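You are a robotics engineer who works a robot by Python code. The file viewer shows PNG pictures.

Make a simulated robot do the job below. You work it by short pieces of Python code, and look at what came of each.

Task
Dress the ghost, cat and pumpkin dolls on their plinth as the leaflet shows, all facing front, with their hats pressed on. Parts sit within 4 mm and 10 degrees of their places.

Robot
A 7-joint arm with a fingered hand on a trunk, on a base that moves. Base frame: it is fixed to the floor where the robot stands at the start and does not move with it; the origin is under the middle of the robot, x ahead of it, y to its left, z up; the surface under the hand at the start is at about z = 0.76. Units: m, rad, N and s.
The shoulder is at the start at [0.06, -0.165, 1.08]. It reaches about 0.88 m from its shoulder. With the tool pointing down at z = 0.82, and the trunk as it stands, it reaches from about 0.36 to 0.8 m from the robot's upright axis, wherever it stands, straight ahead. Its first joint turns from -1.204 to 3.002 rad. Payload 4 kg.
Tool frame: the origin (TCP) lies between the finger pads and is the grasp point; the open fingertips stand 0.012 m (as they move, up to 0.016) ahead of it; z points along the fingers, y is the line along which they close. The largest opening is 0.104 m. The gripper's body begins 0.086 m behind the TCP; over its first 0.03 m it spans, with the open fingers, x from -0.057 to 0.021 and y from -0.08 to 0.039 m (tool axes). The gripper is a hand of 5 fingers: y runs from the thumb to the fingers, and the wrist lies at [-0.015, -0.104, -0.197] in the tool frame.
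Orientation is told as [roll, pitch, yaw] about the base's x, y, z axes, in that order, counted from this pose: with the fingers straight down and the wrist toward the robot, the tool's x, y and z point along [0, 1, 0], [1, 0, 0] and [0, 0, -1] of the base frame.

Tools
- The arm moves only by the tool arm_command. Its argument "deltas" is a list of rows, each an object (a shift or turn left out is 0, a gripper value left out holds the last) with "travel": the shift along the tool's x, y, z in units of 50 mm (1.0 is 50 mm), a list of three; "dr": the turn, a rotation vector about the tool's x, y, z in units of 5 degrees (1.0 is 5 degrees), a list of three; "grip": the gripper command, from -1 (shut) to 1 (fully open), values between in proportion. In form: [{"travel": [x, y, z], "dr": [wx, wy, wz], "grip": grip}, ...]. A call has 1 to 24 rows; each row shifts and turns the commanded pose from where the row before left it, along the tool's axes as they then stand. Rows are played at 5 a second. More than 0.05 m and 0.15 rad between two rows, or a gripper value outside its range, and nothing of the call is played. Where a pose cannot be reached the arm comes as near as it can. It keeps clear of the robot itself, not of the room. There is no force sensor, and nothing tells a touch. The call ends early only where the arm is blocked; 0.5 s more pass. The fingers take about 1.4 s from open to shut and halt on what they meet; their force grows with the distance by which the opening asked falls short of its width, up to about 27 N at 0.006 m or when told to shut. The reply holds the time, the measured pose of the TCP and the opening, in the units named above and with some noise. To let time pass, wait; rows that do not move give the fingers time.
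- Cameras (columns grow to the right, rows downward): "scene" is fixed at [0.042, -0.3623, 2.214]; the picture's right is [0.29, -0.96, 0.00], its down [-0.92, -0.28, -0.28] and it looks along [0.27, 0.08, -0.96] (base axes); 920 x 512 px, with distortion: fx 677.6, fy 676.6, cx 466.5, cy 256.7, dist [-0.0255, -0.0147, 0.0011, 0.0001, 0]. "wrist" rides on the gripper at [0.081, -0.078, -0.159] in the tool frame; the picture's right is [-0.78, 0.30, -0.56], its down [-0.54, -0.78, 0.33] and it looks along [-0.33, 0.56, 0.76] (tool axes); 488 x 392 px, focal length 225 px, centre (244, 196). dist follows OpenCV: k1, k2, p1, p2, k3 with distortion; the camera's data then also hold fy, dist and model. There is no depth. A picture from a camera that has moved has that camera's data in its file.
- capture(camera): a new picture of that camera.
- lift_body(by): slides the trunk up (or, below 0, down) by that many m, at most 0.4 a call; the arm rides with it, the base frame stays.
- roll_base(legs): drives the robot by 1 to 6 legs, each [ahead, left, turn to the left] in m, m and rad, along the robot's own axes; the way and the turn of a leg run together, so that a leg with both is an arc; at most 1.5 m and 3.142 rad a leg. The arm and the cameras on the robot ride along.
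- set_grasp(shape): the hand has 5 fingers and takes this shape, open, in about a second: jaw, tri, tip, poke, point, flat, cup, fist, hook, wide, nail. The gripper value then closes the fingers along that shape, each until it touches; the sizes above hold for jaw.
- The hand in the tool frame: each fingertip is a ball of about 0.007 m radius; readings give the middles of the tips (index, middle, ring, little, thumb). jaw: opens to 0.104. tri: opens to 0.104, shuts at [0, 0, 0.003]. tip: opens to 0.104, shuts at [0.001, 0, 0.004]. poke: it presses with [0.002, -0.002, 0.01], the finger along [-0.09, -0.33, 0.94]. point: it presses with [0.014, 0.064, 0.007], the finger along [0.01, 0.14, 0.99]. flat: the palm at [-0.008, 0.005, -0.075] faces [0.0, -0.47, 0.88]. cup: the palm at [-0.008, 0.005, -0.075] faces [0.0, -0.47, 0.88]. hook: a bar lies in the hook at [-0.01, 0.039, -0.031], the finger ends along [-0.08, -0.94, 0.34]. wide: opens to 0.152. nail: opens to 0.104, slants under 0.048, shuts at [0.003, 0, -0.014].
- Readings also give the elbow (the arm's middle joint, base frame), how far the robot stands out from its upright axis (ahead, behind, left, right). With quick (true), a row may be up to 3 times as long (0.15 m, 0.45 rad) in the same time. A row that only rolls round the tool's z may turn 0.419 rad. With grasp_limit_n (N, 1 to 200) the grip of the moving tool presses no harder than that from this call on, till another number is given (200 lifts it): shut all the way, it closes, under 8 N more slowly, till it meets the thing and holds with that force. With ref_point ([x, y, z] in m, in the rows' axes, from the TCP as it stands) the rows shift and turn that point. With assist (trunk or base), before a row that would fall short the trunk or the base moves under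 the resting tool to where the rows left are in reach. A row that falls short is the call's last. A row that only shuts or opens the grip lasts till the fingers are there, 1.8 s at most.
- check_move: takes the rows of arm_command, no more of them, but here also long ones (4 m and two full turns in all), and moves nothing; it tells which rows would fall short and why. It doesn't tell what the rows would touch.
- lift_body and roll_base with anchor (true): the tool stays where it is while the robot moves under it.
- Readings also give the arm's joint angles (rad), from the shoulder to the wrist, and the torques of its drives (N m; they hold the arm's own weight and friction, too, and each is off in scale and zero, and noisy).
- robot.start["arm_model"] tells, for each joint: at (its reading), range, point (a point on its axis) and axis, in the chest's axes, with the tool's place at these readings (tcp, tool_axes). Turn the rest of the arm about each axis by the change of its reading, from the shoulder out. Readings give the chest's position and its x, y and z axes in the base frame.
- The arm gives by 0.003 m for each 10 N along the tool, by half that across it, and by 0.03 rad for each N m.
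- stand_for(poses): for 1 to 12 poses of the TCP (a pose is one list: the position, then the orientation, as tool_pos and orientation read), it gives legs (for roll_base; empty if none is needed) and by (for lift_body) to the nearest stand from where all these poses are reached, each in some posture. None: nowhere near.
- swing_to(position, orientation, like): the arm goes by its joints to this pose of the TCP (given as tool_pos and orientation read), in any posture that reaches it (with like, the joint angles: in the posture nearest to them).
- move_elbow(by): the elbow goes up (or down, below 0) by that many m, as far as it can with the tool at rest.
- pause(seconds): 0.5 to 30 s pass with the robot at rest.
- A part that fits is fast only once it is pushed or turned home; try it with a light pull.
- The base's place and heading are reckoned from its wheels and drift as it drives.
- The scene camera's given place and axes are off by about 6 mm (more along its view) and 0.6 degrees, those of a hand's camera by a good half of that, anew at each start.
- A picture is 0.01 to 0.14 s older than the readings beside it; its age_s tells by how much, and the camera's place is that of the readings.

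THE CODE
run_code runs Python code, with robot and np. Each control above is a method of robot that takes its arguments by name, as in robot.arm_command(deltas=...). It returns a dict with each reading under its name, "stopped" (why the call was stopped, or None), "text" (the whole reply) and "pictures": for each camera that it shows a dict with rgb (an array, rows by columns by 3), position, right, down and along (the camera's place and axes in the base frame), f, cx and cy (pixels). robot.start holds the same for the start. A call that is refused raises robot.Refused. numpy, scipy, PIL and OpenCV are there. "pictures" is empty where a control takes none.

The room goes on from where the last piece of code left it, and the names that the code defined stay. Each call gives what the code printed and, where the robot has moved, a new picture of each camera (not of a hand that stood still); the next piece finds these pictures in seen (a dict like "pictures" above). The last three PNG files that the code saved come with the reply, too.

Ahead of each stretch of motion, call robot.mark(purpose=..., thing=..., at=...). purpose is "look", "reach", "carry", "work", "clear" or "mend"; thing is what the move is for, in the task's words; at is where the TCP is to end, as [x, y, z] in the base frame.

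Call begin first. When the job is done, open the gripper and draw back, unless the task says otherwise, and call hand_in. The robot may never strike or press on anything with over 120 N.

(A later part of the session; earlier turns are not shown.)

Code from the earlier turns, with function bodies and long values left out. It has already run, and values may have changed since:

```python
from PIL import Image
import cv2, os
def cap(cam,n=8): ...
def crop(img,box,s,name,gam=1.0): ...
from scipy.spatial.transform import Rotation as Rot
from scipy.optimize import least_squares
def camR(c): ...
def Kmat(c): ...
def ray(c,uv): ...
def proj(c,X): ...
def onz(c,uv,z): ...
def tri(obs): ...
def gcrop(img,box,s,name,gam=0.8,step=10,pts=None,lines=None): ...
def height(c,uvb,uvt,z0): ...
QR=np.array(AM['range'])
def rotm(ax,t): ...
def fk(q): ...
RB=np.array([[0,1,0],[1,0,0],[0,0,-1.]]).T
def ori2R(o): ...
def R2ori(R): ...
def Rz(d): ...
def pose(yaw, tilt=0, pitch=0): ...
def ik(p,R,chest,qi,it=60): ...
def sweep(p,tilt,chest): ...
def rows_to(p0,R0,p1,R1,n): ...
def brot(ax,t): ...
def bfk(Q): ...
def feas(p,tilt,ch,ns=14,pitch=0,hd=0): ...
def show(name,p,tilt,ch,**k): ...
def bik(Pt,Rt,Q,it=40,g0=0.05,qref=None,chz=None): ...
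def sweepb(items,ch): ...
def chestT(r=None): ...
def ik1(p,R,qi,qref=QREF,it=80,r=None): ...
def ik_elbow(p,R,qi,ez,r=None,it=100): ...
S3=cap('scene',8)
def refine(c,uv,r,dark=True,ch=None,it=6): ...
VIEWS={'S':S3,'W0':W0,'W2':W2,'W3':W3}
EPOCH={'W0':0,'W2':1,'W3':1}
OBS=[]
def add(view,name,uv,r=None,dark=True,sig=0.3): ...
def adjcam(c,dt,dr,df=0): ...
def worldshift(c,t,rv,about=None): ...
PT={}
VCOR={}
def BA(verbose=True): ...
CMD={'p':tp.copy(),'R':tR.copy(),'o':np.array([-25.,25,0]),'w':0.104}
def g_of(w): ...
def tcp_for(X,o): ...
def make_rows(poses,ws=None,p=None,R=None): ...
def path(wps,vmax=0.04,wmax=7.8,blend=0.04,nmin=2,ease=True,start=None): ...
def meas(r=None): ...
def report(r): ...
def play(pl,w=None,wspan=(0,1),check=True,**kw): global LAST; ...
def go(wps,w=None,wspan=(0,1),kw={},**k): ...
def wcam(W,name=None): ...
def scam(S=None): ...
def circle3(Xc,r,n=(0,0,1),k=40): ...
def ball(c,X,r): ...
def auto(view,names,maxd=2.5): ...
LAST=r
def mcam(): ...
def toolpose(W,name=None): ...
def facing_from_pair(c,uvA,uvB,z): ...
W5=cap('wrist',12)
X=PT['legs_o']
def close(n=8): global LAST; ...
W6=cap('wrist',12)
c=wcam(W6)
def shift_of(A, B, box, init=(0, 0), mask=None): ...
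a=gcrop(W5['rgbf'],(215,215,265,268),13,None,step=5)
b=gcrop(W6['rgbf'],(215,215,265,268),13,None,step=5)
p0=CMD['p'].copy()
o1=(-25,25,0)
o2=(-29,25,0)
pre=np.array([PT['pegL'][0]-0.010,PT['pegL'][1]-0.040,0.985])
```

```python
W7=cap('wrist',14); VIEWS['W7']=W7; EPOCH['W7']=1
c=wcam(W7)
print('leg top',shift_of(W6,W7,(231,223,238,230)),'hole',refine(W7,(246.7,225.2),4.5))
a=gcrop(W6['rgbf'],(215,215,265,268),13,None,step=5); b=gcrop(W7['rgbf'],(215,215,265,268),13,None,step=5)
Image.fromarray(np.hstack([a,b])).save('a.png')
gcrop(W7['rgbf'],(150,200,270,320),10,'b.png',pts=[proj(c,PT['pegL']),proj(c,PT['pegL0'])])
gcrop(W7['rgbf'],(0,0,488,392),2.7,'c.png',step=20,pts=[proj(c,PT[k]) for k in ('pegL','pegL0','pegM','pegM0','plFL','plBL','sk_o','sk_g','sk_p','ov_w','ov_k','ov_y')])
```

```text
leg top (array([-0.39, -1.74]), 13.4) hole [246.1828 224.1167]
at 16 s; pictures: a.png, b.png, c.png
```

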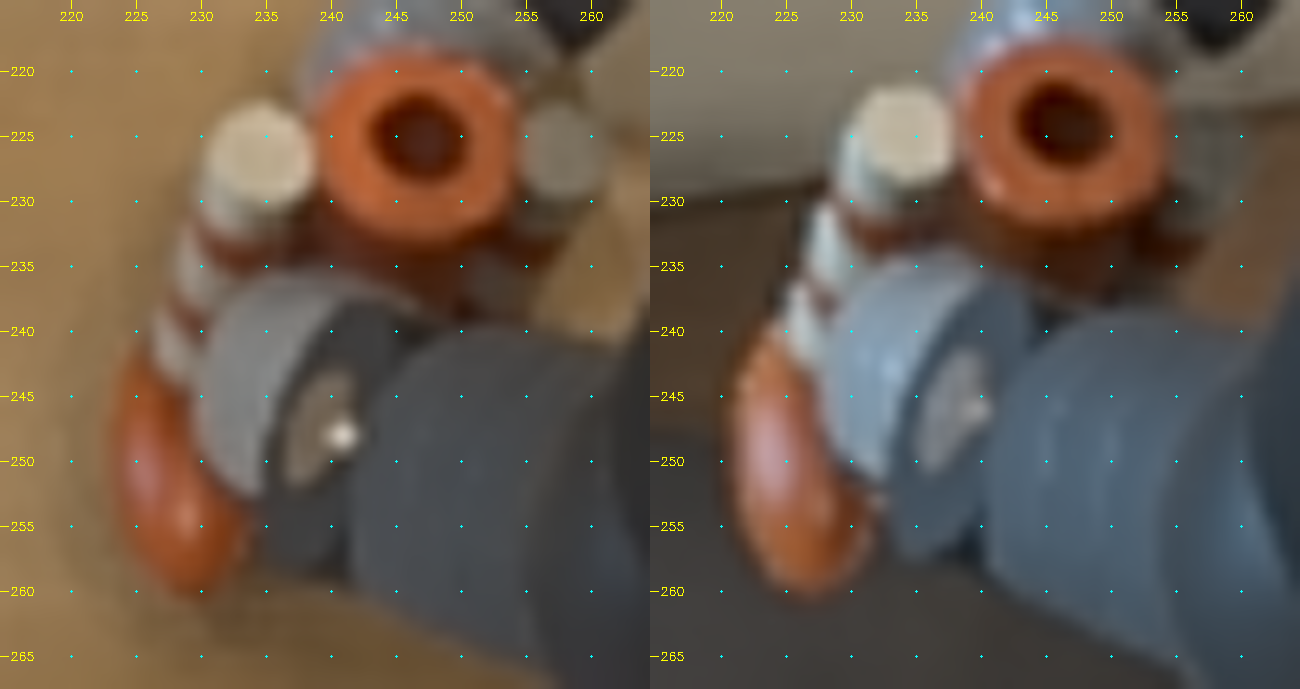

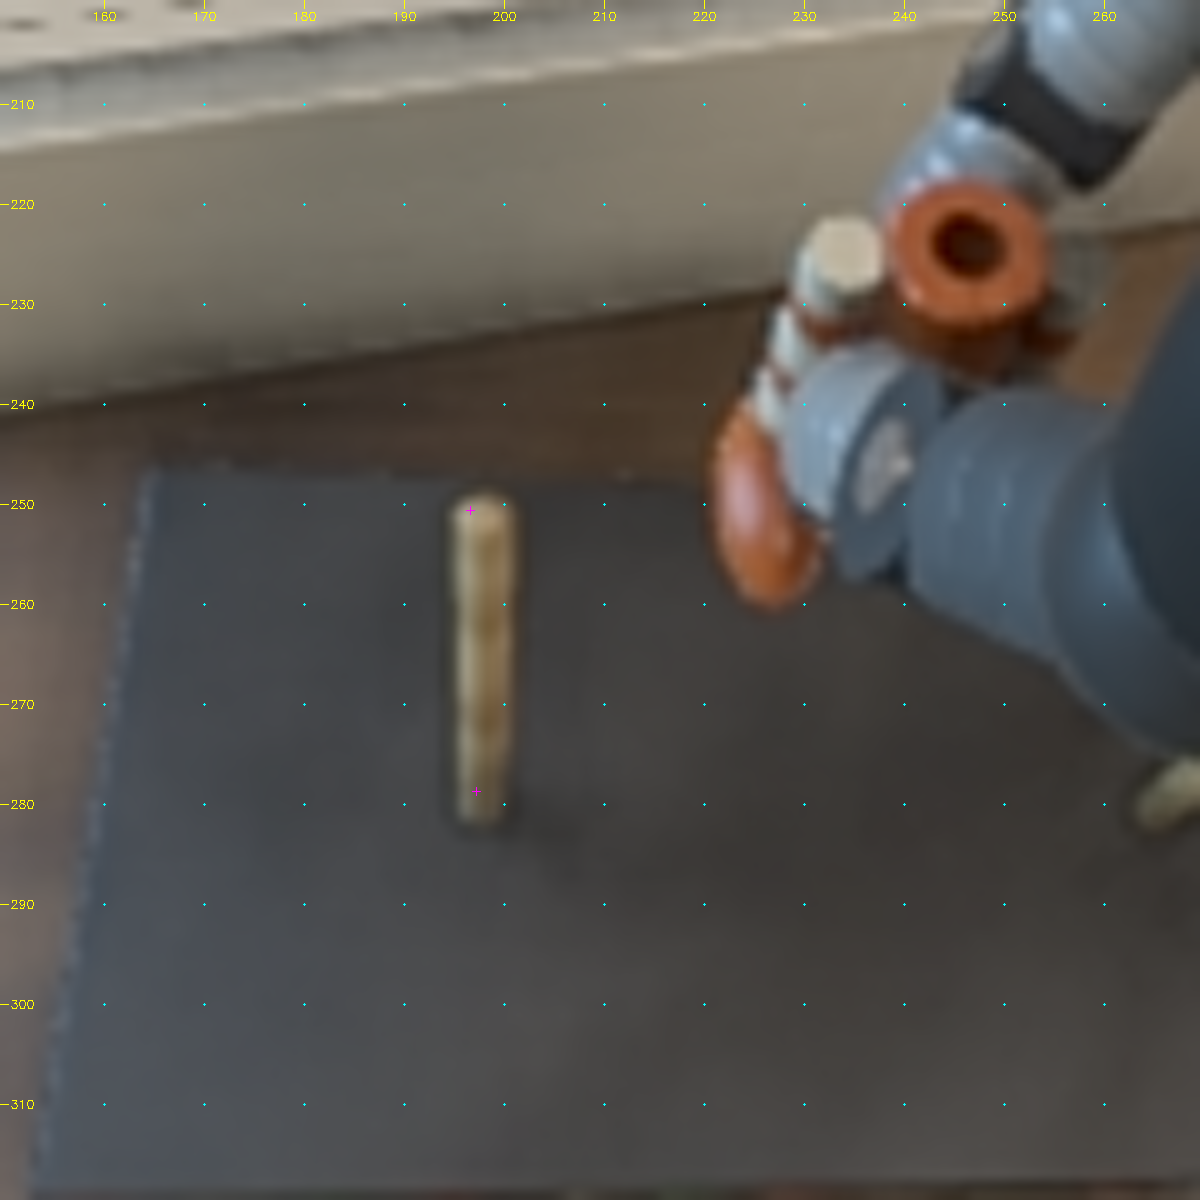

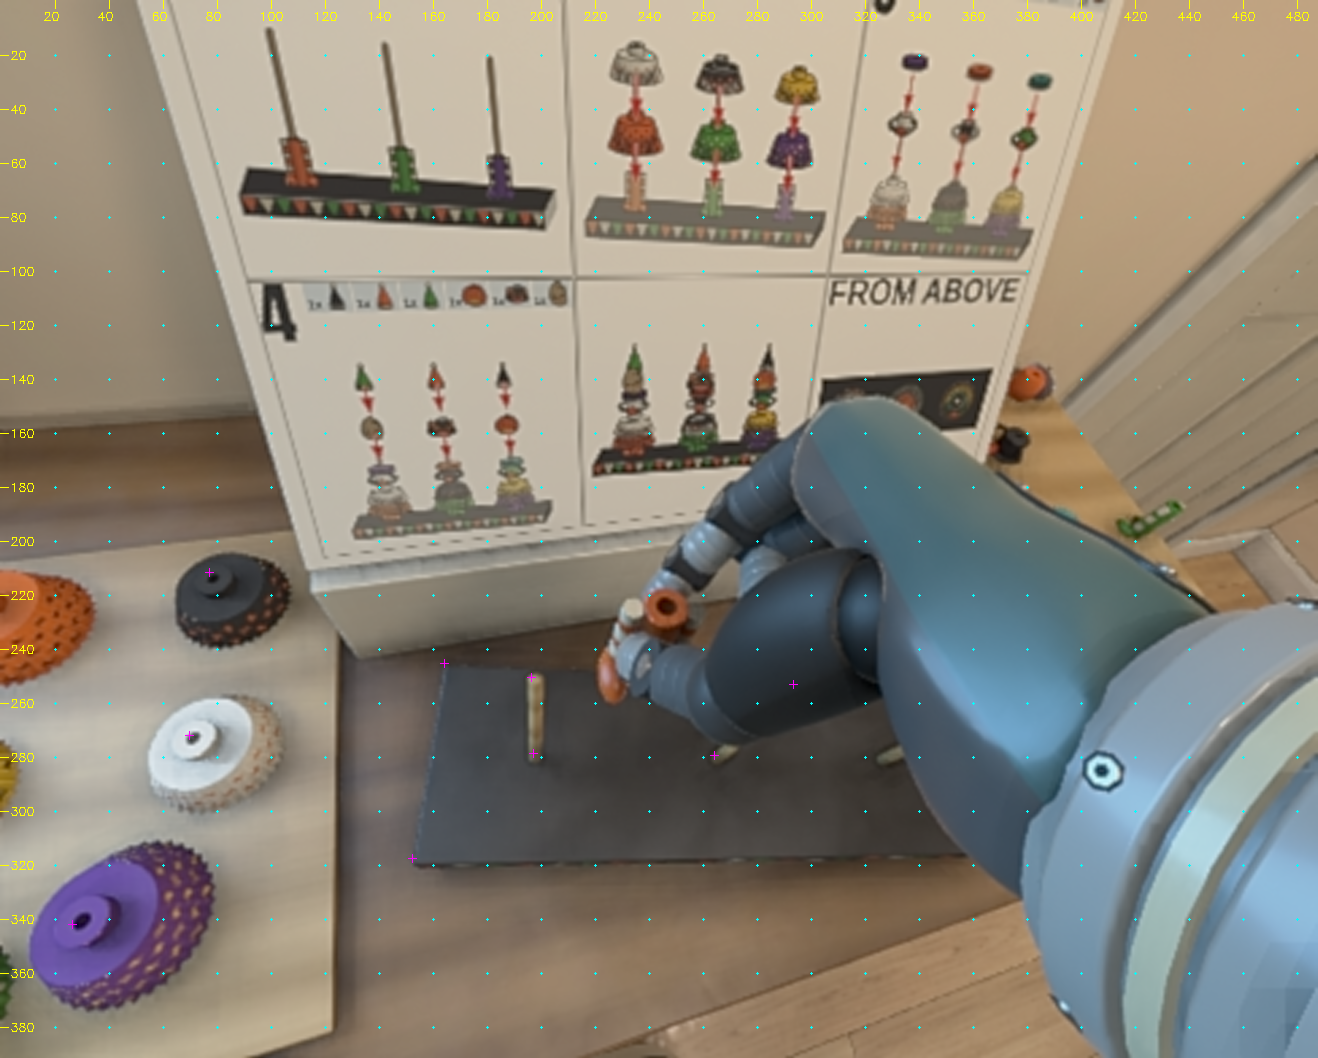

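```python
g=W7['rgbf'][...,0]
for v in (249,250,251,252,253,255,260,270,278,280,281,282): print(v,g[v,191:205].round(0))
print(g[244:256,198].round(0))
for v in range(219,230): print(v,W7['rgbf'][v,240:253,0].round(0))
print('depth peg',(PT['pegL']-c['position'])@c['along'])
gcrop(W7['rgbf'],(0,190,130,380),7,'a.png')
```

```text
249 [48. 48. 48. 47. 45. 56. 69. 77. 68. 54. 42. 39. 39. 39.]
250 [ 49.  48.  47.  44.  64. 111. 130. 128. 109.  88.  53.  39.  38.  38.]
251 [ 48.  48.  45.  48.  95. 154. 151. 148. 140. 108.  66.  42.  38.  38.]
252 [ 48.  48.  45.  46.  89. 148. 150. 149. 140. 111.  68.  42.  39.  39.]
253 [ 47.  47.  45.  45.  81. 132. 135. 127. 117. 106.  69.  42.  39.  40.]
255 [ 46.  46.  44.  45.  81. 128. 122. 108. 110. 109.  71.  44.  41.  41.]
260 [ 44.  45.  44.  42.  62. 116. 115. 104. 104.  97.  58.  43.  44.  44.]
270 [ 48.  50.  49.  45.  60. 108. 108.  95.  93.  87.  59.  49.  48.  46.]
278 [51. 51. 49. 42. 52. 89. 82. 73. 69. 52. 41. 44. 46. 46.]
280 [51. 50. 49. 43. 53. 87. 80. 70. 66. 46. 35. 38. 41. 41.]
281 [51. 50. 50. 43. 48. 74. 71. 65. 60. 42. 34. 38. 40. 40.]
282 [51. 50. 51. 47. 45. 48. 50. 51. 44. 37. 37. 40. 40. 39.]
[ 52.  50.  48.  45.  47.  77. 128. 148. 149. 127. 112. 108.]
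219 [139. 145. 130. 123. 128. 131. 132. 129. 124. 118. 109.  87.  64.]
220 [136. 132. 136. 137. 137. 135. 134. 132. 130. 128. 127. 116.  89.]
221 [137. 139. 144. 135. 107.  82.  77.  91. 116. 128. 134. 131. 119.]
222 [138. 140. 138. 108.  66.  44.  40.  48.  67.  92. 123. 130. 125.]
223 [137. 139. 128.  78.  44.  39.  38.  38.  42.  63. 100. 124. 123.]
224 [135. 139. 128.  72.  40.  37.  37.  38.  41.  53.  83. 121. 124.]
225 [135. 138. 135.  84.  44.  37.  37.  38.  42.  53.  84. 124. 129.]
226 [134. 137. 138. 115.  74.  42.  38.  40.  47.  67.  98. 127. 131.]
227 [133. 135. 135. 136. 118.  85.  68.  64.  76. 104. 127. 129. 129.]
228 [137. 152. 138. 139. 143. 138. 125. 114. 124. 135. 137. 130. 126.]
229 [120. 170. 146. 138. 144. 144. 140. 132. 140. 143. 138. 127. 114.]
depth peg 0.24340761760591617
at 16 s; pictures: a.png
```

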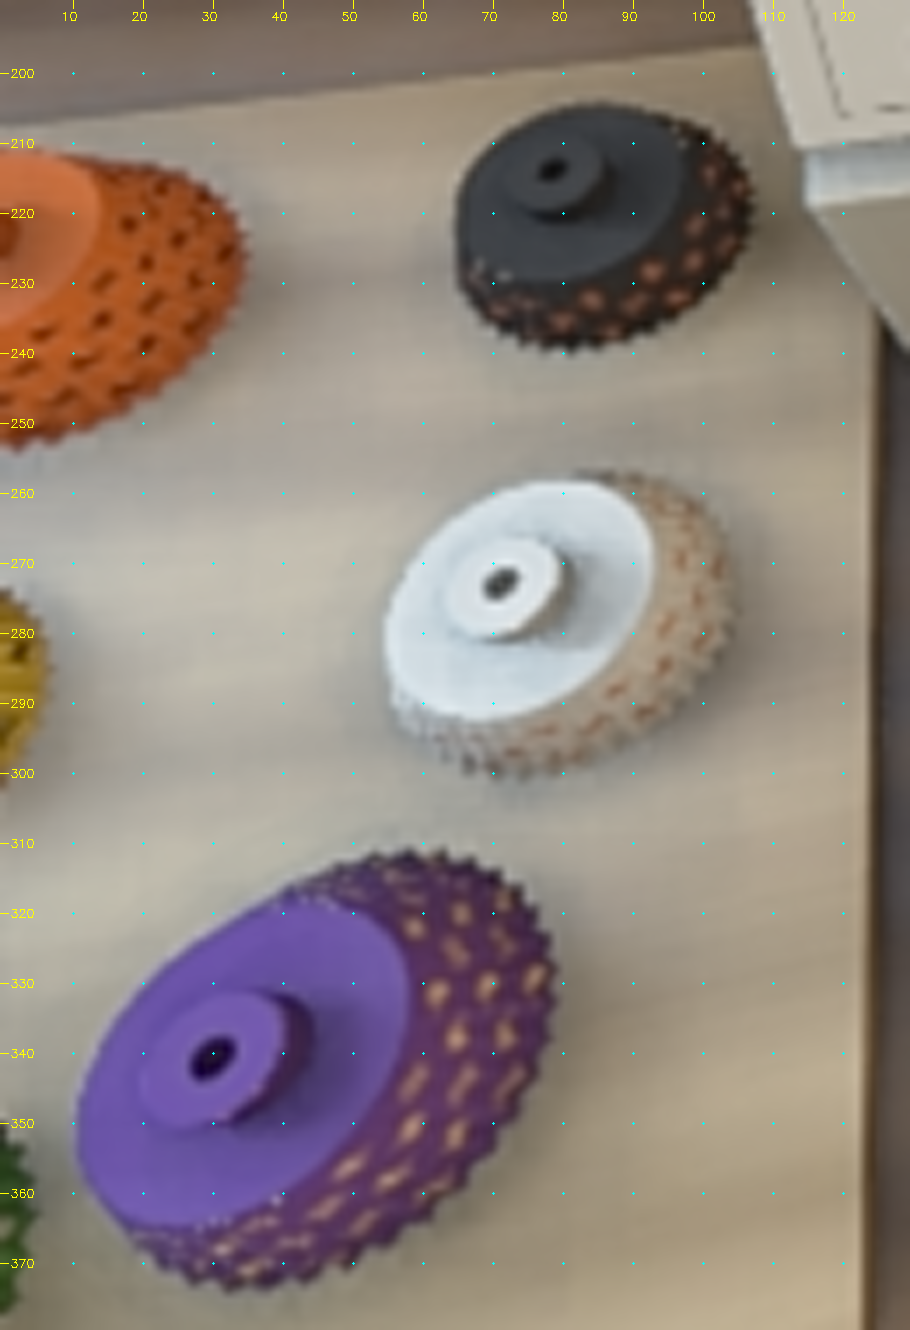

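```python
from scipy.ndimage import map_coordinates as mc, spline_filter
def coef(c):
    if 'coef' not in c: c['coef']=[spline_filter(c['rgbf'][...,k].astype(float),3) for k in range(3)]
    return c['coef']
def samp(c,uv):
    uv=np.asarray(uv); return np.stack([mc(k,[uv[...,1],uv[...,0]],order=3,prefilter=False,mode='nearest') for k in coef(c)],-1)
def edges(c,P,N,rng_=1.5,dirv=None):
    t=np.arange(-rng_-0.5,rng_+0.51,0.1); S=samp(c,P[:,None]+t[None,:,None]*N[:,None])
    Gd=(S[:,10:]-S[:,:-10]); Gm=np.linalg.norm(Gd,axis=2) if dirv is None else Gd@np.array(dirv,float); tt=t[5:-5]
    k=Gm.argmax(1); st=Gm.max(1); ok=(k>0)&(k<len(tt)-1)
    return P+tt[k][:,None]*N,st*ok
def normals(P):
    T=np.gradient(P,axis=0); T/=np.linalg.norm(T,axis=1)[:,None]; return np.c_[T[:,1],-T[:,0]]
def fit_peg2d(view,c,top,base,frac=(0.03,0.9),rng_=1.6,skip=None):
    V=VIEWS[view] if isinstance(view,str) else view
    a=proj(c,top); b=proj(c,base)
    def contour(x):
        d=(b-a)/np.linalg.norm(b-a); n=np.array([-d[1],d[0]]); L=[];Ns=[];kind=[]
        ts=np.linspace(*frac,30); Xs=top+(base-top)*ts[:,None]; side=np.cross(base-top,top-c['position']); side/=np.linalg.norm(side)
        for sg in (1,-1):
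            p=proj(c,Xs+sg*side*x[3]); s=((p-a)@d)/np.linalg.norm(b-a); p=p+np.outer(1-s,x[:2])+np.outer(s,n*x[2])
            L.append(p); Ns.append(np.tile(n*np.sign((p.mean(0)-(a+b)/2-x[:2]/2-n*x[2]/2)@n),(len(p),1)))
        cp=ball(c,top,x[3])[:-1]; m=((cp-a)@d)<-0.2; nn=cp-a; nn/=np.linalg.norm(nn,axis=1)[:,None]
        L.append(cp[m]+x[:2]); Ns.append(nn[m])
        return np.vstack(L),np.vstack(Ns)
    x=np.array([0,0,0,0.003])
    for it in range(4):
        P,N=contour(x); E,st=edges(V,P,N,rng_ if it<2 else 0.9,dirv=(-0.8,-0.3,0.3)); w=np.clip(st/25,0,1)
        if skip is not None: w=w*~skip(P)
        def f(y):
            P2,_=contour(y)
            if len(P2)!=len(P): P2=P+y[:2]-x[:2]
            return np.r_[w*((P2-E)*N).sum(1),y[2]*0.05,y[:2]*0.05]
        x=least_squares(f,x,loss='soft_l1',f_scale=0.2,x_scale=[1,1,1,1e-3]).x
    d=(b-a)/np.linalg.norm(b-a); n=np.array([-d[1],d[0]])
    return a+x[:2],b+n*x[2],x[3],contour(x)[0],w
ims=[]
for view,p in [('W7','L'),('W0','L'),('W0','M'),('W0','R'),('W2','M'),('W2','R'),('S','L'),('S','M'),('S','R')]:
    cc=wcam(VIEWS[view],view) if view[0]=='W' else scam(S3)
    a,b,rad,ct,w=fit_peg2d(view,cc,PT['peg'+p],PT['peg'+p+'0'],rng_=2.2 if view=='W7' else 1.5)
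    old=[o[2] for o in OBS if o[0]==view and o[1]=='peg'+p]
    print(view,p,a.round(2),b.round(2),round(rad*1e3,2),old,(w>0.5).sum())
    add(view,'peg'+p,a,sig=0.3)
    x0,y0=int(a[0])-10,int(a[1])-10
    im=gcrop(VIEWS[view]['rgbf'],(x0,y0,x0+20,y0+20),14,None,step=0)
    for q_ in ct: cv2.circle(im,(int((q_[0]-x0+.5)*14),int((q_[1]-y0+.5)*14)),1,(255,0,255),-1)
    ims.append(im)
Image.fromarray(np.vstack([np.hstack(ims[:5]),np.hstack(ims[4:])])).save('a.png')
add('W7','pegL0',(197.6,279.6),sig=0.4); add('W7','plBL',(164.3,246.4),sig=0.6); add('W7','plFL',(152.4,319.3),sig=0.6)
add('W7','ov_k',(78.5,213.8),3.5,sig=.25); add('W7','ov_w',(71.2,272.9),4,sig=.25); add('W7','sk_p',(30,340.8),5,sig=.3)
C=BA(False)
for k in ('pegL','pegL0','pegM','pegR','ov_w','sk_p','legs_o'): print(k,PT[k])
print(VCOR['W7']*1e3)
```

```text
W7 L [197.92 252.44] [197.91 278.64] 3.25 [] 79
W0 L [ 39.89 101.29] [ 52.75 162.16] 3.05 [array([ 39.6, 101. ])] 63
W0 M [129.31 173.91] [114.78 209.9 ] 3.19 [array([129.3, 174. ])] 78
W0 R [202.21 233.8 ] [168.52 250.56] 3.22 [array([202.8, 233.4])] 75
W2 M [ 30.78 146.33] [ 45.51 189.85] 3.06 [array([ 30.6, 146.2])] 78
W2 R [113.52 208.87] [104.82 232.3 ] 3.19 [array([113.5, 208.6])] 78
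S L [389.87 206.05] [396.02 228.28] 3.16 [array([389.7, 205.9])] 78
S M [438.13 228.88] [440.4  248.92] 3.29 [array([438.1, 228.4])] 78
S R [487.55 251.39] [485.28 270.  ] 2.96 [array([487.6, 251.2])] 78
cost 18.5 n 345 wrist [-2.7583  1.5854 -0.6882  1.8221 -3.9029 -1.4041  0.0189] +- [1.3587 1.4497 2.342  1.6982 1.9053 1.7948 0.6864] 
scene [ 8.8175 -1.8233  3.3858  0.9559  7.8021  6.0872] epochs {0: array([-0.0016,  0.0001,  0.0001])}
pegL [ 0.4776 -0.0877  0.9192]
pegL0 [ 0.4777 -0.0877  0.7802]
pegM [ 0.4594 -0.1963  0.9192]
pegR [ 0.4412 -0.3048  0.9192]
ov_w [0.5109 0.0855 0.7985]
sk_p [0.4341 0.1118 0.8066]
legs_o [ 0.4755 -0.6485  0.8111]
[ 0.0866  0.0153  0.0235 -0.2105 -0.1159 -0.0755]
at 16 s; pictures: a.png
```

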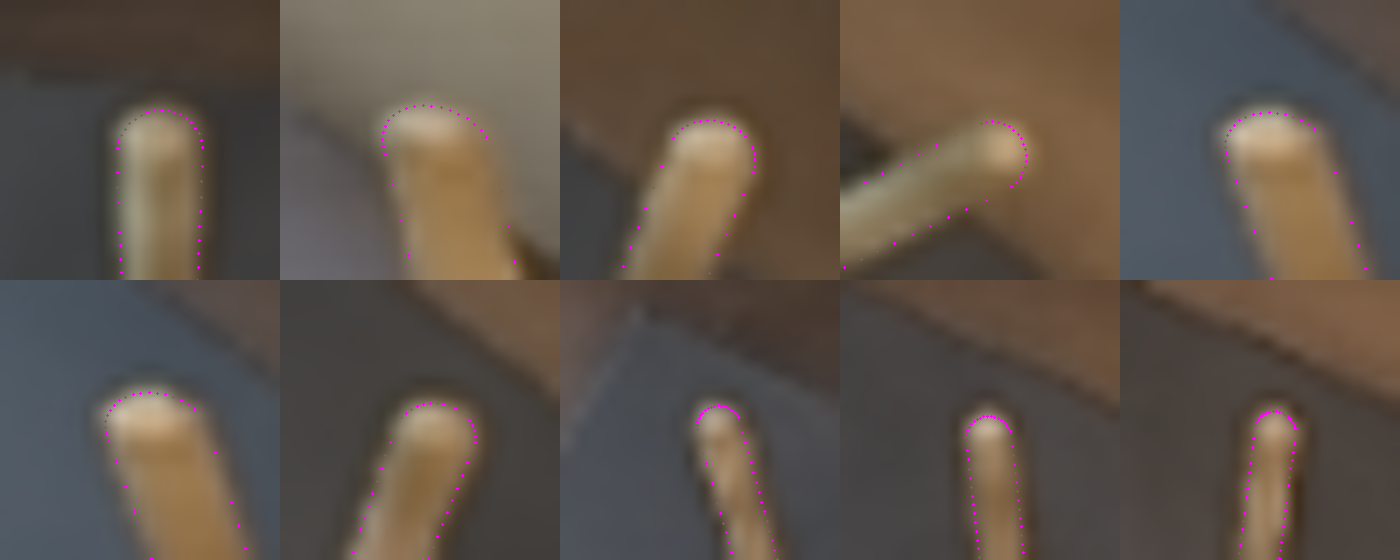

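```python
from matplotlib.path import Path as MPath
```

```text
Traceback (most recent call last):
  File "code33", line 2, in <module>
    from matplotlib.path import Path as MPath
ModuleNotFoundError: No module named 'matplotlib'
at 16 s; pictures: none, as the robot has not moved
```

```python
# primitives in part frame: ('cone',(x,y),z0,z1,r0,r1), ('ell',center,axes,yaw), ('ring',(x,y),z,r)
def sdf(prims,X):
    d=np.full(X.shape[:-1],1.0)
    for p in prims:
        if p[0]=='cone':
            _,xy,z0,z1,r0,r1=p[:6]; rr=np.hypot(X[...,0]-xy[0],X[...,1]-xy[1]); t=np.clip((X[...,2]-z0)/(z1-z0),0,1)
            d=np.minimum(d,np.maximum(rr-(r0+(r1-r0)*t),np.maximum(z0-X[...,2],X[...,2]-z1)))
        elif p[0]=='ell':
            _,ce,ax,yw=p[:4]; Y=(X-ce)@Rz(yw)/ax; d=np.minimum(d,(np.linalg.norm(Y,axis=-1)-1)*min(ax))
    return d
def contours(prims,eye):
    out=[]
    for p in prims:
        if p[0]=='ring':
            out.append(circle3([p[1][0],p[1][1],p[2]],p[3],k=int(p[4]) if len(p)>4 else 28))
        elif p[0]=='cone':
            _,xy,z0,z1,r0,r1=p[:6]; fl=p[6] if len(p)>6 else 'tsb'; k=p[7] if len(p)>7 else 36
            if 't' in fl: out.append(circle3([xy[0],xy[1],z1],r1,k=k))
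            if 'b' in fl: out.append(circle3([xy[0],xy[1],z0],r0,k=k))
            if 's' in fl:
                e=eye[:2]-xy; D=np.linalg.norm(e); re=r0+(r1-r0)*(eye[2]-z0)/(z1-z0); ca=re/max(D,1e-9)
                al=np.arccos(np.clip(ca,-1,1)); ph=np.arctan2(e[1],e[0]); t=np.linspace(0.03,0.97,16)
                for s in (1,-1):
                    r=r0+(r1-r0)*t; L=np.c_[xy[0]+r*np.cos(ph+s*al),xy[1]+r*np.sin(ph+s*al),z0+(z1-z0)*t]
                    out.append(L)
        elif p[0]=='ell':
            _,ce,ax,yw=p[:4]; e=(eye-ce)@Rz(yw)/ax; D=np.linalg.norm(e)
            out.append((circle3(e/D**2,np.sqrt(1-1/D**2),e,k=40)*ax)@Rz(yw).T+ce)
    return out
def model_pts(c,prims,p,R,vis=False):
    eye=R.T@(c['position']-p); L=contours(prims,eye); X=np.vstack(L); P=proj(c,X@R.T+p)
    if not vis: return P
    N=[];k=0
    for l in L: N.append(normals(P[k:k+len(l)])); k+=len(l)
    d=eye-X; d/=np.linalg.norm(d,axis=1)[:,None]; t=np.r_[np.arange(0,0.01,0.0005),np.arange(0.01,0.08,0.001)]
    v=sdf(prims,X[:,None]+t[None,:,None]*d[:,None]).min(1)>-0.00012
    return P,np.nan_to_num(np.vstack(N)),v
def inpoly(P,poly): return np.array([cv2.pointPolygonTest(np.array(poly,np.float32),(float(a),float(b)),False)>=0 for a,b in P])
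def fit_model(views,build,x0,sig,rngs=(2,1.5,1,0.8,0.8),st0=25,extra=None):
    """views: list of (V,c,masks); build(x,i)->(prims,p,R)"""
    x0=np.array(x0,float); sig=np.array(sig,float); x=x0.copy()
    for rg in rngs:
        D=[]
        for i,(V,c,masks) in enumerate(views):
            P,N,v=model_pts(c,*build(x,i),vis=True); v&=(P[:,0]>3)&(P[:,0]<V['rgbf'].shape[1]-4)&(P[:,1]>3)&(P[:,1]<V['rgbf'].shape[0]-4)
            for m in masks or []: v&=~inpoly(P,m)
            E,st=edges(V,P,N,rg); D.append((E,N,np.clip((st-4)/st0,0,1)*v,v))
        def f(y):
            xx=x0+y*sig
            return np.concatenate([(D[i][2]*((model_pts(c,*build(xx,i))-D[i][0])*D[i][1]).sum(1))[D[i][2]>0]/0.4 for i,(V,c,_) in enumerate(views)]+[y]+([extra(xx)] if extra else []))
        s=least_squares(f,(x-x0)/sig,loss='soft_l1',f_scale=0.8,diff_step=None,max_nfev=30); x=x0+s.x*sig
    sd=np.sqrt(np.diag(np.linalg.inv(s.jac.T@s.jac+1e-9*np.eye(len(x)))))*sig
    return x,sd,D,np.median(np.abs(s.fun[:-len(x)]))*0.4
def draw_model(V,c,prims,p,R,v=None,size=640,pad=6,gam=0.8):
    P,N,vv=model_pts(c,prims,p,R,vis=True); v=vv if v is None else v
    ce=(P[vv].min(0)+P[vv].max(0))/2; h=int((P[vv].max(0)-P[vv].min(0)).max()/2+pad)
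    x0=int(np.clip(ce[0]-h,0,V['rgbf'].shape[1]-2*h)); y0=int(np.clip(ce[1]-h,0,V['rgbf'].shape[0]-2*h)); s=size/(2*h)
    im=gcrop(V['rgbf'],(x0,y0,x0+2*h,y0+2*h),s,None,gam=gam,step=10)
    for q_ in P[v]: cv2.circle(im,(int((q_[0]-x0+.5)*s),int((q_[1]-y0+.5)*s)),1,(255,0,255),-1)
    return cv2.resize(im,(size,size))
def legs_prims(s):
    H,rt,rh,dl,rl,dz,xf,yf,zf,a,b,cc,sp=s
    pr=[('cone',np.zeros(2),0,H,rt,rt,'tsb'),('ring',(0,0),H,rh)]
    for g_ in (1,-1):
        pr+=[('cone',np.array([0,g_*dl]),zf,H-dz,rl,rl,'ts',24),('ell',np.array([xf,g_*yf,zf]),np.array([a,b,cc]),g_*sp)]
    return pr
FACE={'legs_o':173.9,'legs_g':3.6,'legs_p':21.4}
thumb5=[(223.5,262),(225,252),(229,246),(238,244.5),(246,249),(262,250),(262,290),(226,290)]
lv=[('W5','legs_o',[thumb5]),('W5','legs_g',None),('W5','legs_p',None),('W4','legs_g',None),('W4','legs_p',None),('W4','legs_o',[[(221,264),(224,256),(230,251.5),(238,252),(244,254.5),(262,254),(262,290),(226,290),(226,274)]])]
views=[(VIEWS[v],wcam(VIEWS[v],v),m) for v,n,m in lv]
def build(x,i):
    n=lv[i][1]; j=['legs_o','legs_g','legs_p'].index(n)
    return legs_prims(x[:13]),PT[n]+[x[16+2*i],x[17+2*i],-x[0]],Rz(x[13+j])
x0=[.048,.007,.0031,.0103,.0033,.003,.006,.012,.004,.011,.005,.004,10,173.9,3.6,21.4]+[0]*12
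sg=[.002,.0005,.0003,.001,.0005,.002,.003,.002,.001,.003,.002,.001,10,3,3,3]+[.0003]*12
x,sd,D,rm=fit_model(views,build,x0,sg); print(x[:16]*1e3,sd[:16]*1e3,rm)
LEGS=x[:13].copy(); xl=x.copy()
Image.fromarray(np.vstack([np.hstack([draw_model(views[i][0],views[i][1],*build(x,i),v=D[i][3],size=460) for i in r_]) for r_ in ((0,1,2),(5,3,4))])).save('a.png')
```

```text
[    44.8145      6.908       3.1067      9.9106      3.3297      1.7734      5.0221     10.4995      3.35       10.5184      5.1471      3.8945    396.153
 175381.8145   4995.3463  22392.961 ] [  0.1476   0.0394   0.0395   0.0402   0.0315   0.0746   0.1614   0.1375   0.2314   0.1652   0.1554   0.5468 968.6111 368.9176 440.1084 403.9747] 0.11294338866975973
at 16 s; pictures: a.png
```

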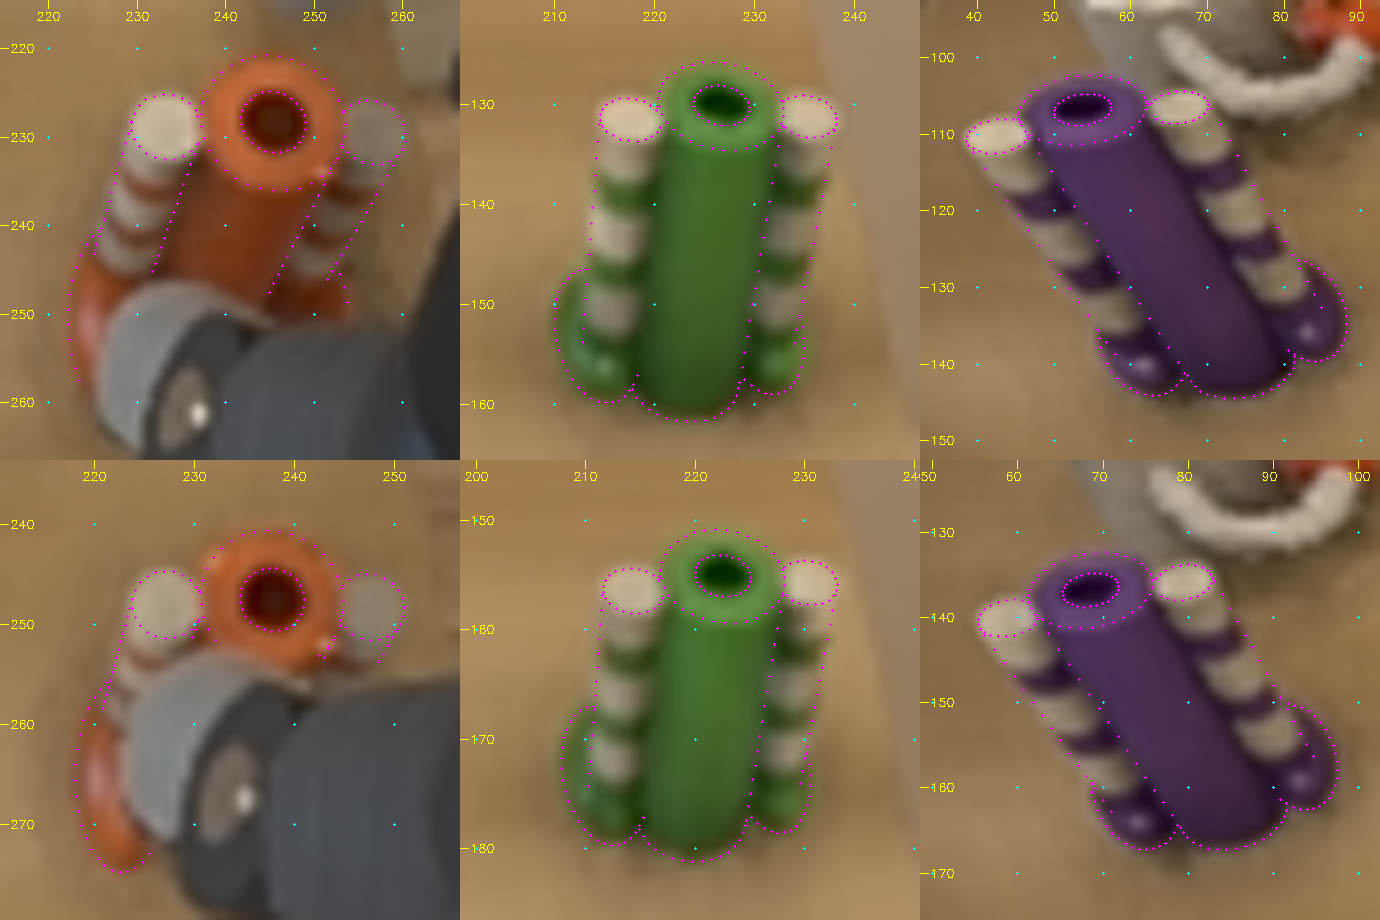

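```python
FACE.update(legs_o=xl[13],legs_g=xl[14],legs_p=xl[15])
def rel(c,p,R): Rc=camR(c); return Rc.T@(p-c['position']),Rc.T@R
def unrel(c,h): Rc=camR(c); return c['position']+Rc@h[0],Rc@h[1]
def fit_held(V,c,prims,h0,zg,masks,sig_t=(0.002,0.002,0.0006),sig_r=(4,4,4),rngs=(3,2,1.5,1,0.8),init=None,st0=25):
    p0,R0=unrel(c,h0); g0=p0+R0@[0,0,zg]
    def build(x,i):
        R=Rot.from_rotvec(np.radians(x[3:])).as_matrix()@R0; return prims,g0+x[:3]-R@[0,0,zg],R
    x,sd,D,rm=fit_model([(V,c,masks)],build,np.zeros(6) if init is None else init,[*sig_t,*sig_r],rngs=rngs,st0=st0)
    _,p,R=build(x,0); print('held shift mm',(x[:3]*1e3).round(2),'rot deg',x[3:].round(2),'sd',(sd[:3]*1e3).round(2),sd[3:].round(2),'res',round(rm,2))
    print('  axis',R[:,2],'facing',round(np.degrees(np.arctan2(R[1,0],R[0,0])),1),'bottom',p)
    return rel(c,p,R),draw_model(V,c,prims,p,R,v=D[0][3])
LP=legs_prims(LEGS)
h5=rel(wcam(W5,'W5'),PT['legs_o']+[xl[16],xl[17],-LEGS[0]],Rz(FACE['legs_o']))
m6=[(228,245),(229.5,238.5),(235,234.7),(243,235),(247,237.5),(262,238),(262,290),(234,290),(234,254)]
m7=[(226.5,245),(228,237),(234,233),(241,233),(247,237),(262,237),(262,290),(232.5,290),(232.5,253)]
h6,im1=fit_held(W6,wcam(W6),LP,h5,0.036,[m6])
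h7,im2=fit_held(W7,wcam(W7,'W7'),LP,h6,0.036,[m7],rngs=(2,1.5,1,0.8,0.8))
Image.fromarray(np.hstack([im1,im2])).save('a.png')
```

```text
held shift mm [ 2.19 -1.33  0.28] rot deg [0.63 2.33 2.91] sd [0.25 0.14 0.59] [0.31 0.39 0.52] res 0.19
  axis [ 0.0406 -0.01    0.9991] facing 178.3 bottom [ 0.4765 -0.6492  0.7671]
held shift mm [0.54 0.89 0.72] rot deg [ 2.55  0.86 -2.3 ] sd [0.34 0.2  0.83] [0.3  0.34 0.56] res 0.19
  axis [ 0.0583 -0.0579  0.9966] facing 172.3 bottom [ 0.4698 -0.1246  0.9483]
at 16 s; pictures: a.png
```

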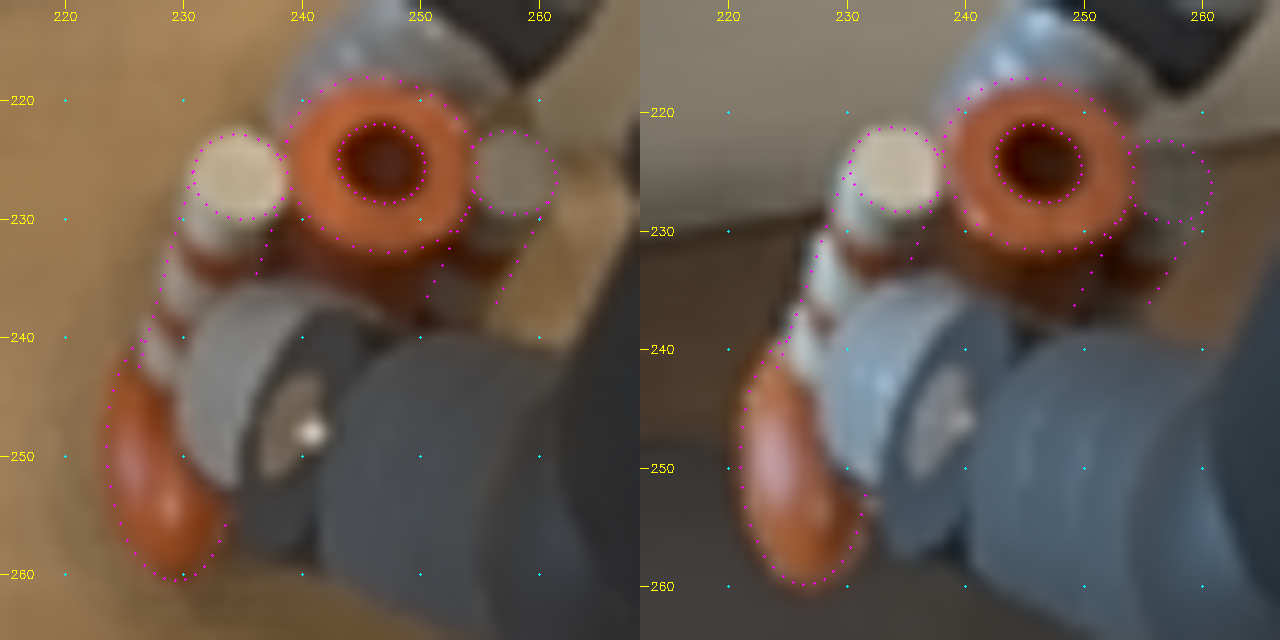

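```python
def R2o(R,near=None):
    e=Rot.from_matrix(R@RB.T).as_euler('ZXY',degrees=True); y0=(CMD['o'][0] if near is None else near)
    e[0]=(e[0]-y0+180)%360-180+y0; return e
FRONT=(np.degrees(np.arctan2(*(PT['pegR']-PT['pegL'])[[1,0]]))-90)%360
ZPL=0.780; ZTOP=0.9212; ZTRAY=0.766
def part_target(c,h,Pb,facing=None,off=True,near=None):
    """command pose that puts the held part (h, in camera c) upright with its bottom at Pb"""
    p,R=unrel(c,h)
    ax=np.cross(R[:,2],[0,0,1]); Ru=Rot.from_rotvec(ax/max(np.linalg.norm(ax),1e-9)*np.arcsin(np.linalg.norm(ax))).as_matrix()
    Rn=Ru@R; dy=0 if facing is None else (facing-np.degrees(np.arctan2(Rn[1,0],Rn[0,0]))+180)%360-180
    Rw=Rz(dy)@Ru
    return np.array(Pb)+Rw@(CMD['p']-p),R2o(Rw@CMD['R'],near)
def peg(k,z): return np.r_[PT['peg'+k][:2],z]
c7=wcam(W7,'W7')
pa,oa=part_target(c7,h7,peg('L',ZTOP+0.006),FRONT); print(FRONT,pa,oa,CMD['p'])
pl=path([(pa+[0,-0.003,0.012],oa),(pa,oa)],vmax=0.015,blend=0.012)
dn=[(pa+[0,0,-d],oa) for d in np.linspace(0.015,0.147,10)]
print(robot.check_move(deltas=make_rows([(p,pose(*o)) for p,o in pl+dn]))['text'],len(pl))
```

```text
170.46299248857287 [ 0.4753 -0.0889  0.964 ] [-28.7029  23.6382  -4.951 ] [ 0.4696 -0.128   0.985 ]
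would fall short: row 3, 4, 6, 7, 8, 9, 10, 11, 12, 13, 14, 15 (row 3: joint 1, 2 at its end (1 is at the shoulder); short by 0.009 m and 0.017 rad; another posture of the arm reaches the last pose; with assist the robot looks for a place from which the rows are in reach)
fingertips at the last pose, as now bent (base frame): [[0.485, -0.091, 0.815], [0.453, -0.113, 0.867], [0.443, -0.127, 0.867], [0.436, -0.138, 0.865], [0.465, -0.08, 0.814]] 5
at 16 s; pictures: scene, wrist
```

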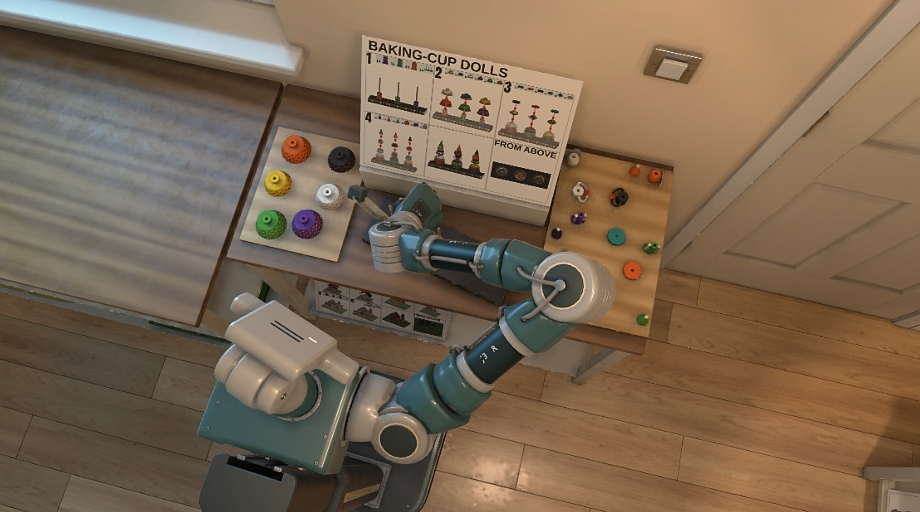

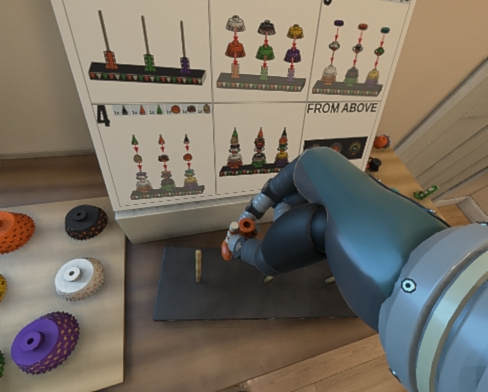

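```python
def jpath(qa,qb,n=11,pr=True):
    c,Rc=chestT(); out=[]
    for s in np.linspace(0,1,n):
        P,R,pts,_=fk(np.array(qa)+(np.array(qb)-qa)*s); out.append((Rc@P+c,Rc@R,pts@Rc.T+c))
        if pr: print('  ',out[-1][0].round(3),R2o(out[-1][1],0).round(0),'elbow',out[-1][2][3].round(2))
    return out
qa=np.array(LAST['joint angles'])
tgt=pa+[-0.004,-0.012,0.025]
for ez in (0.95,1.05,1.15):
    q,e,el=ik_elbow(tgt,pose(*oa),[0.8,0.9,-0.7,2.3,0.8,-1.3,1.6],ez); print(ez,q.round(2),e,el); jpath(qa,q,9)
```

```text
0.95 [ 1.31  0.55 -1.23  2.35  0.68 -1.96  2.1 ] 0.003174635598347761 [ 0.36   -0.4277  1.0594]
   [ 0.466 -0.124  0.986] [-29.  25.   0.] elbow [ 0.31 -0.45  1.3 ]
   [ 0.508 -0.275  1.032] [-43.  26. -10.] elbow [ 0.22 -0.51  1.31]
   [ 0.496 -0.395  1.05 ] [-59.  29. -11.] elbow [ 0.14 -0.57  1.27]
   [ 0.469 -0.458  1.026] [-73.  31.  -5.] elbow [ 0.1  -0.6   1.21]
   [ 0.459 -0.455  0.981] [-80.  31.   5.] elbow [ 0.09 -0.6   1.12]
   [ 0.47  -0.393  0.946] [-79.  30.  13.] elbow [ 0.13 -0.59  1.05]
   [ 0.487 -0.296  0.939] [-68.  29.  15.] elbow [ 0.2  -0.55  1.01]
   [ 0.489 -0.191  0.959] [-50.  29.   9.] elbow [ 0.29 -0.5   1.01]
   [ 0.473 -0.102  0.988] [-28.  24.  -5.] elbow [ 0.36 -0.43  1.06]
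1.05 [ 1.34  0.55 -1.25  2.35  0.7  -1.96  2.13] 0.00048572827512518175 [ 0.3622 -0.427   1.0671]
   [ 0.466 -0.124  0.986] [-29.  25.   0.] elbow [ 0.31 -0.45  1.3 ]
   [ 0.508 -0.276  1.032] [-44.  26. -10.] elbow [ 0.22 -0.51  1.31]
   [ 0.495 -0.396  1.05 ] [-60.  29. -11.] elbow [ 0.14 -0.57  1.27]
   [ 0.468 -0.458  1.026] [-73.  32.  -4.] elbow [ 0.09 -0.6   1.2 ]
   [ 0.458 -0.453  0.98 ] [-81.  31.   6.] elbow [ 0.09 -0.6   1.12]
   [ 0.47  -0.39   0.946] [-80.  30.  14.] elbow [ 0.13 -0.59  1.05]
   [ 0.487 -0.292  0.941] [-69.  30.  16.] elbow [ 0.21 -0.55  1.01]
   [ 0.488 -0.188  0.961] [-50.  29.   9.] elbow [ 0.29 -0.5   1.02]
   [ 0.471 -0.101  0.989] [-29.  24.  -5.] elbow [ 0.36 -0.43  1.07]
1.15 [ 1.63  0.59 -1.54  2.35  0.85 -1.77  2.33] 1.4583359762182614e-09 [ 0.3617 -0.4389  1.15  ]
   [ 0.466 -0.124  0.986] [-29.  25.   0.] elbow [ 0.31 -0.45  1.3 ]
   [ 0.507 -0.28   1.034] [-45.  27.  -9.] elbow [ 0.21 -0.51  1.31]
   [ 0.492 -0.398  1.052] [-63.  32.  -8.] elbow [ 0.13 -0.56  1.28]
   [ 0.468 -0.451  1.026] [-78.  35.   2.] elbow [ 0.09 -0.6   1.21]
   [ 0.465 -0.433  0.983] [-86.  34.  14.] elbow [ 0.09 -0.6   1.13]
   [ 0.48  -0.357  0.956] [-84.  33.  23.] elbow [ 0.14 -0.59  1.07]
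   [ 0.492 -0.254  0.958] [-71.  33.  23.] elbow [ 0.22 -0.56  1.05]
   [ 0.485 -0.16   0.974] [-50.  32.  13.] elbow [ 0.31 -0.5   1.08]
   [ 0.471 -0.101  0.989] [-29.  24.  -5.] elbow [ 0.36 -0.44  1.15]
at 16 s; pictures: none, as the robot has not moved
```

```python
def margin_at(p,R,qi,dch):
    c,Rc=chestT(); c=c+dch; Pt=Rc.T@(np.array(p)-c); Rt=Rc.T@R
    def f(q):
        P,Rr,pts,_=fk(q); m=np.minimum(q-QR[:,0],QR[:,1]-q)
        return np.r_[100*(Pt-P),30*Rot.from_matrix(Rt@Rr.T).as_rotvec(),0.3*np.exp(-m/0.1)]
    s=least_squares(f,qi); q=s.x; m=np.minimum(q-QR[:,0],QR[:,1]-q); return m.min(),int(m.argmin())+1,q
for d in ([0,0,0],[0,0,-.1],[0,0,-.2],[0,0,-.25],[0,.05,0],[0,.1,0],[0,.15,0],[0,.1,-.1],[-.05,0,0],[-.05,.05,-.1]):
    print(d,[(round(a,2),b) for a,b,_ in (margin_at(pa+[0,0,-z],pose(*oa),qa,np.array(d)) for z in (0,.07,.147))])
```

```text
[0, 0, 0] [(np.float64(-0.08), 2), (np.float64(-0.14), 2), (np.float64(-0.19), 2)]
[0, 0, -0.1] [(np.float64(-0.02), 2), (np.float64(-0.06), 2), (np.float64(-0.12), 2)]
[0, 0, -0.2] [(np.float64(-0.01), 2), (np.float64(-0.01), 2), (np.float64(-0.04), 2)]
[0, 0, -0.25] [(np.float64(-0.03), 2), (np.float64(-0.01), 2), (np.float64(-0.02), 2)]
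[0, 0.05, 0] [(np.float64(0.05), 2), (np.float64(-0.03), 2), (np.float64(-0.13), 1)]
[0, 0.1, 0] [(np.float64(0.07), 4), (np.float64(0.09), 2), (np.float64(-0.07), 1)]
[0, 0.15, 0] [(np.float64(0.05), 4), (np.float64(0.08), 4), (np.float64(0.01), 1)]
[0, 0.1, -0.1] [(np.float64(0.12), 4), (np.float64(0.07), 4), (np.float64(0.08), 4)]
[-0.05, 0, 0] [(np.float64(-0.08), 2), (np.float64(-0.13), 2), (np.float64(-0.19), 2)]
[-0.05, 0.05, -0.1] [(np.float64(0.11), 2), (np.float64(0.07), 2), (np.float64(-0.01), 2)]
at 16 s; pictures: none, as the robot has not moved
```

```python
c_,Rc_=chestT()
qe,e,el=ik_elbow(tgt,pose(*oa),[1.6,0.6,-1.5,2.35,0.85,-1.77,2.3],1.19); print(qe,e,el)
def pathpts(qa,qb,n=9):
    Q=np.linspace(qa,qb,n); P,R,pts,_=bfk(Q); return P@Rc_.T+c_,Rc_@R
up_t=pose(*oa).T@[0,0,1]
def f(qm):
    P1,R1=pathpts(qa,qm);P2,R2=pathpts(qm,qe); P=np.vstack([P1,P2]);R=np.vstack([R1,R2])
    L=np.linalg.norm(np.diff(P,axis=0),axis=1)
    tilt=1-(R@up_t)[:,2]
    def dev(P): d=P[-1]-P[0]; t=np.clip((P-P[0])@d/(d@d),0,1); return np.linalg.norm(P-P[0]-t[:,None]*d,axis=1)
    return np.r_[L*3,np.clip(0.988-P[:,2],0,None)*30,np.clip(P[:,0]-0.5,0,None)*20,tilt*3,np.clip(dev(P1)-.12,0,None)*20,np.clip(dev(P2)-.12,0,None)*20]
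s=least_squares(f,(qa+qe)/2,bounds=(QR[:,0]+.1,QR[:,1]-.1)); qm=s.x; print(qm)
A=jpath(qa,qm,7); print(); B=jpath(qm,qe,7)
```

```text
[ 1.7807  0.5897 -1.6814  2.3513  0.9059 -1.6729  2.4104] 1.443498954615165e-12 [ 0.3572 -0.4375  1.19  ]
[ 0.5095  1.4457 -0.1154  2.4133  1.4563 -1.0161  0.7863]
   [ 0.466 -0.124  0.986] [-29.  25.   0.] elbow [ 0.31 -0.45  1.3 ]
   [ 0.482 -0.215  1.018] [-28.  18.  -6.] elbow [ 0.24 -0.5   1.31]
   [ 0.475 -0.284  1.042] [-27.  14.  -7.] elbow [ 0.17 -0.54  1.3 ]
   [ 0.459 -0.324  1.052] [-23.  14.  -6.] elbow [ 0.12 -0.57  1.27]
   [ 0.444 -0.331  1.054] [-14.  15.  -6.] elbow [ 0.09 -0.59  1.22]
   [ 0.435 -0.31   1.055] [-0. 18. -9.] elbow [ 0.08 -0.6   1.16]
   [ 0.43  -0.264  1.065] [ 19.  18. -16.] elbow [ 0.11 -0.6   1.1 ]

   [ 0.43  -0.264  1.065] [ 19.  18. -16.] elbow [ 0.11 -0.6   1.1 ]
   [ 0.437 -0.235  1.042] [ 9. 28. -8.] elbow [ 0.15 -0.59  1.07]
   [ 0.441 -0.194  1.025] [-1. 33.  1.] elbow [ 0.2  -0.57  1.06]
   [ 0.443 -0.151  1.011] [-10.  33.   9.] elbow [ 0.25 -0.55  1.06]
   [ 0.446 -0.117  0.998] [-18.  30.  11.] elbow [ 0.3  -0.51  1.09]
   [ 0.453 -0.099  0.988] [-24.  25.   6.] elbow [ 0.34 -0.48  1.13]
   [ 0.471 -0.101  0.989] [-29.  24.  -5.] elbow [ 0.36 -0.44  1.19]
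at 16 s; pictures: none, as the robot has not moved
```

```python
def swing(p,o,like):
    global LAST
    r=robot.swing_to(position=[float(a) for a in p],orientation=R2ori(pose(*o)).tolist(),like=[float(a) for a in like]); LAST=r
    CMD.update(p=np.array(p,float),o=np.array((list(o)+[0,0])[:3],float),R=pose(*o)); report(r)
    if r['stopped']: print(r['text']); raise RuntimeError('stopped')
    return r
tgt=pa+[-0.006,-0.032,0.022]
qe,e,el=ik_elbow(tgt,pose(*oa),qe,1.17)
robot.mark(purpose='mend',thing='orange legs',at=tgt.tolist())
pm,Rm_=A[-1][0],A[-1][1]
swing(pm,R2o(Rm_,0),qm)
B=jpath(LAST['joint angles'],qe,7)
if min(b[0][2] for b in B)>0.978: swing(tgt,oa,qe)
```

```text
Traceback (most recent call last):
  File "code40", line 12, in <module>
    swing(pm,R2o(Rm_,0),qm)
    ~~~~~^^^^^^^^^^^^^^^^^^
  File "code40", line 4, in swing
    r=robot.swing_to(position=[float(a) for a in p],orientation=R2ori(pose(*o)).tolist(),like=[float(a) for a in like]); LAST=r
Refused: it found no way there; nothing moved
at 16 s; pictures: scene, wrist
```

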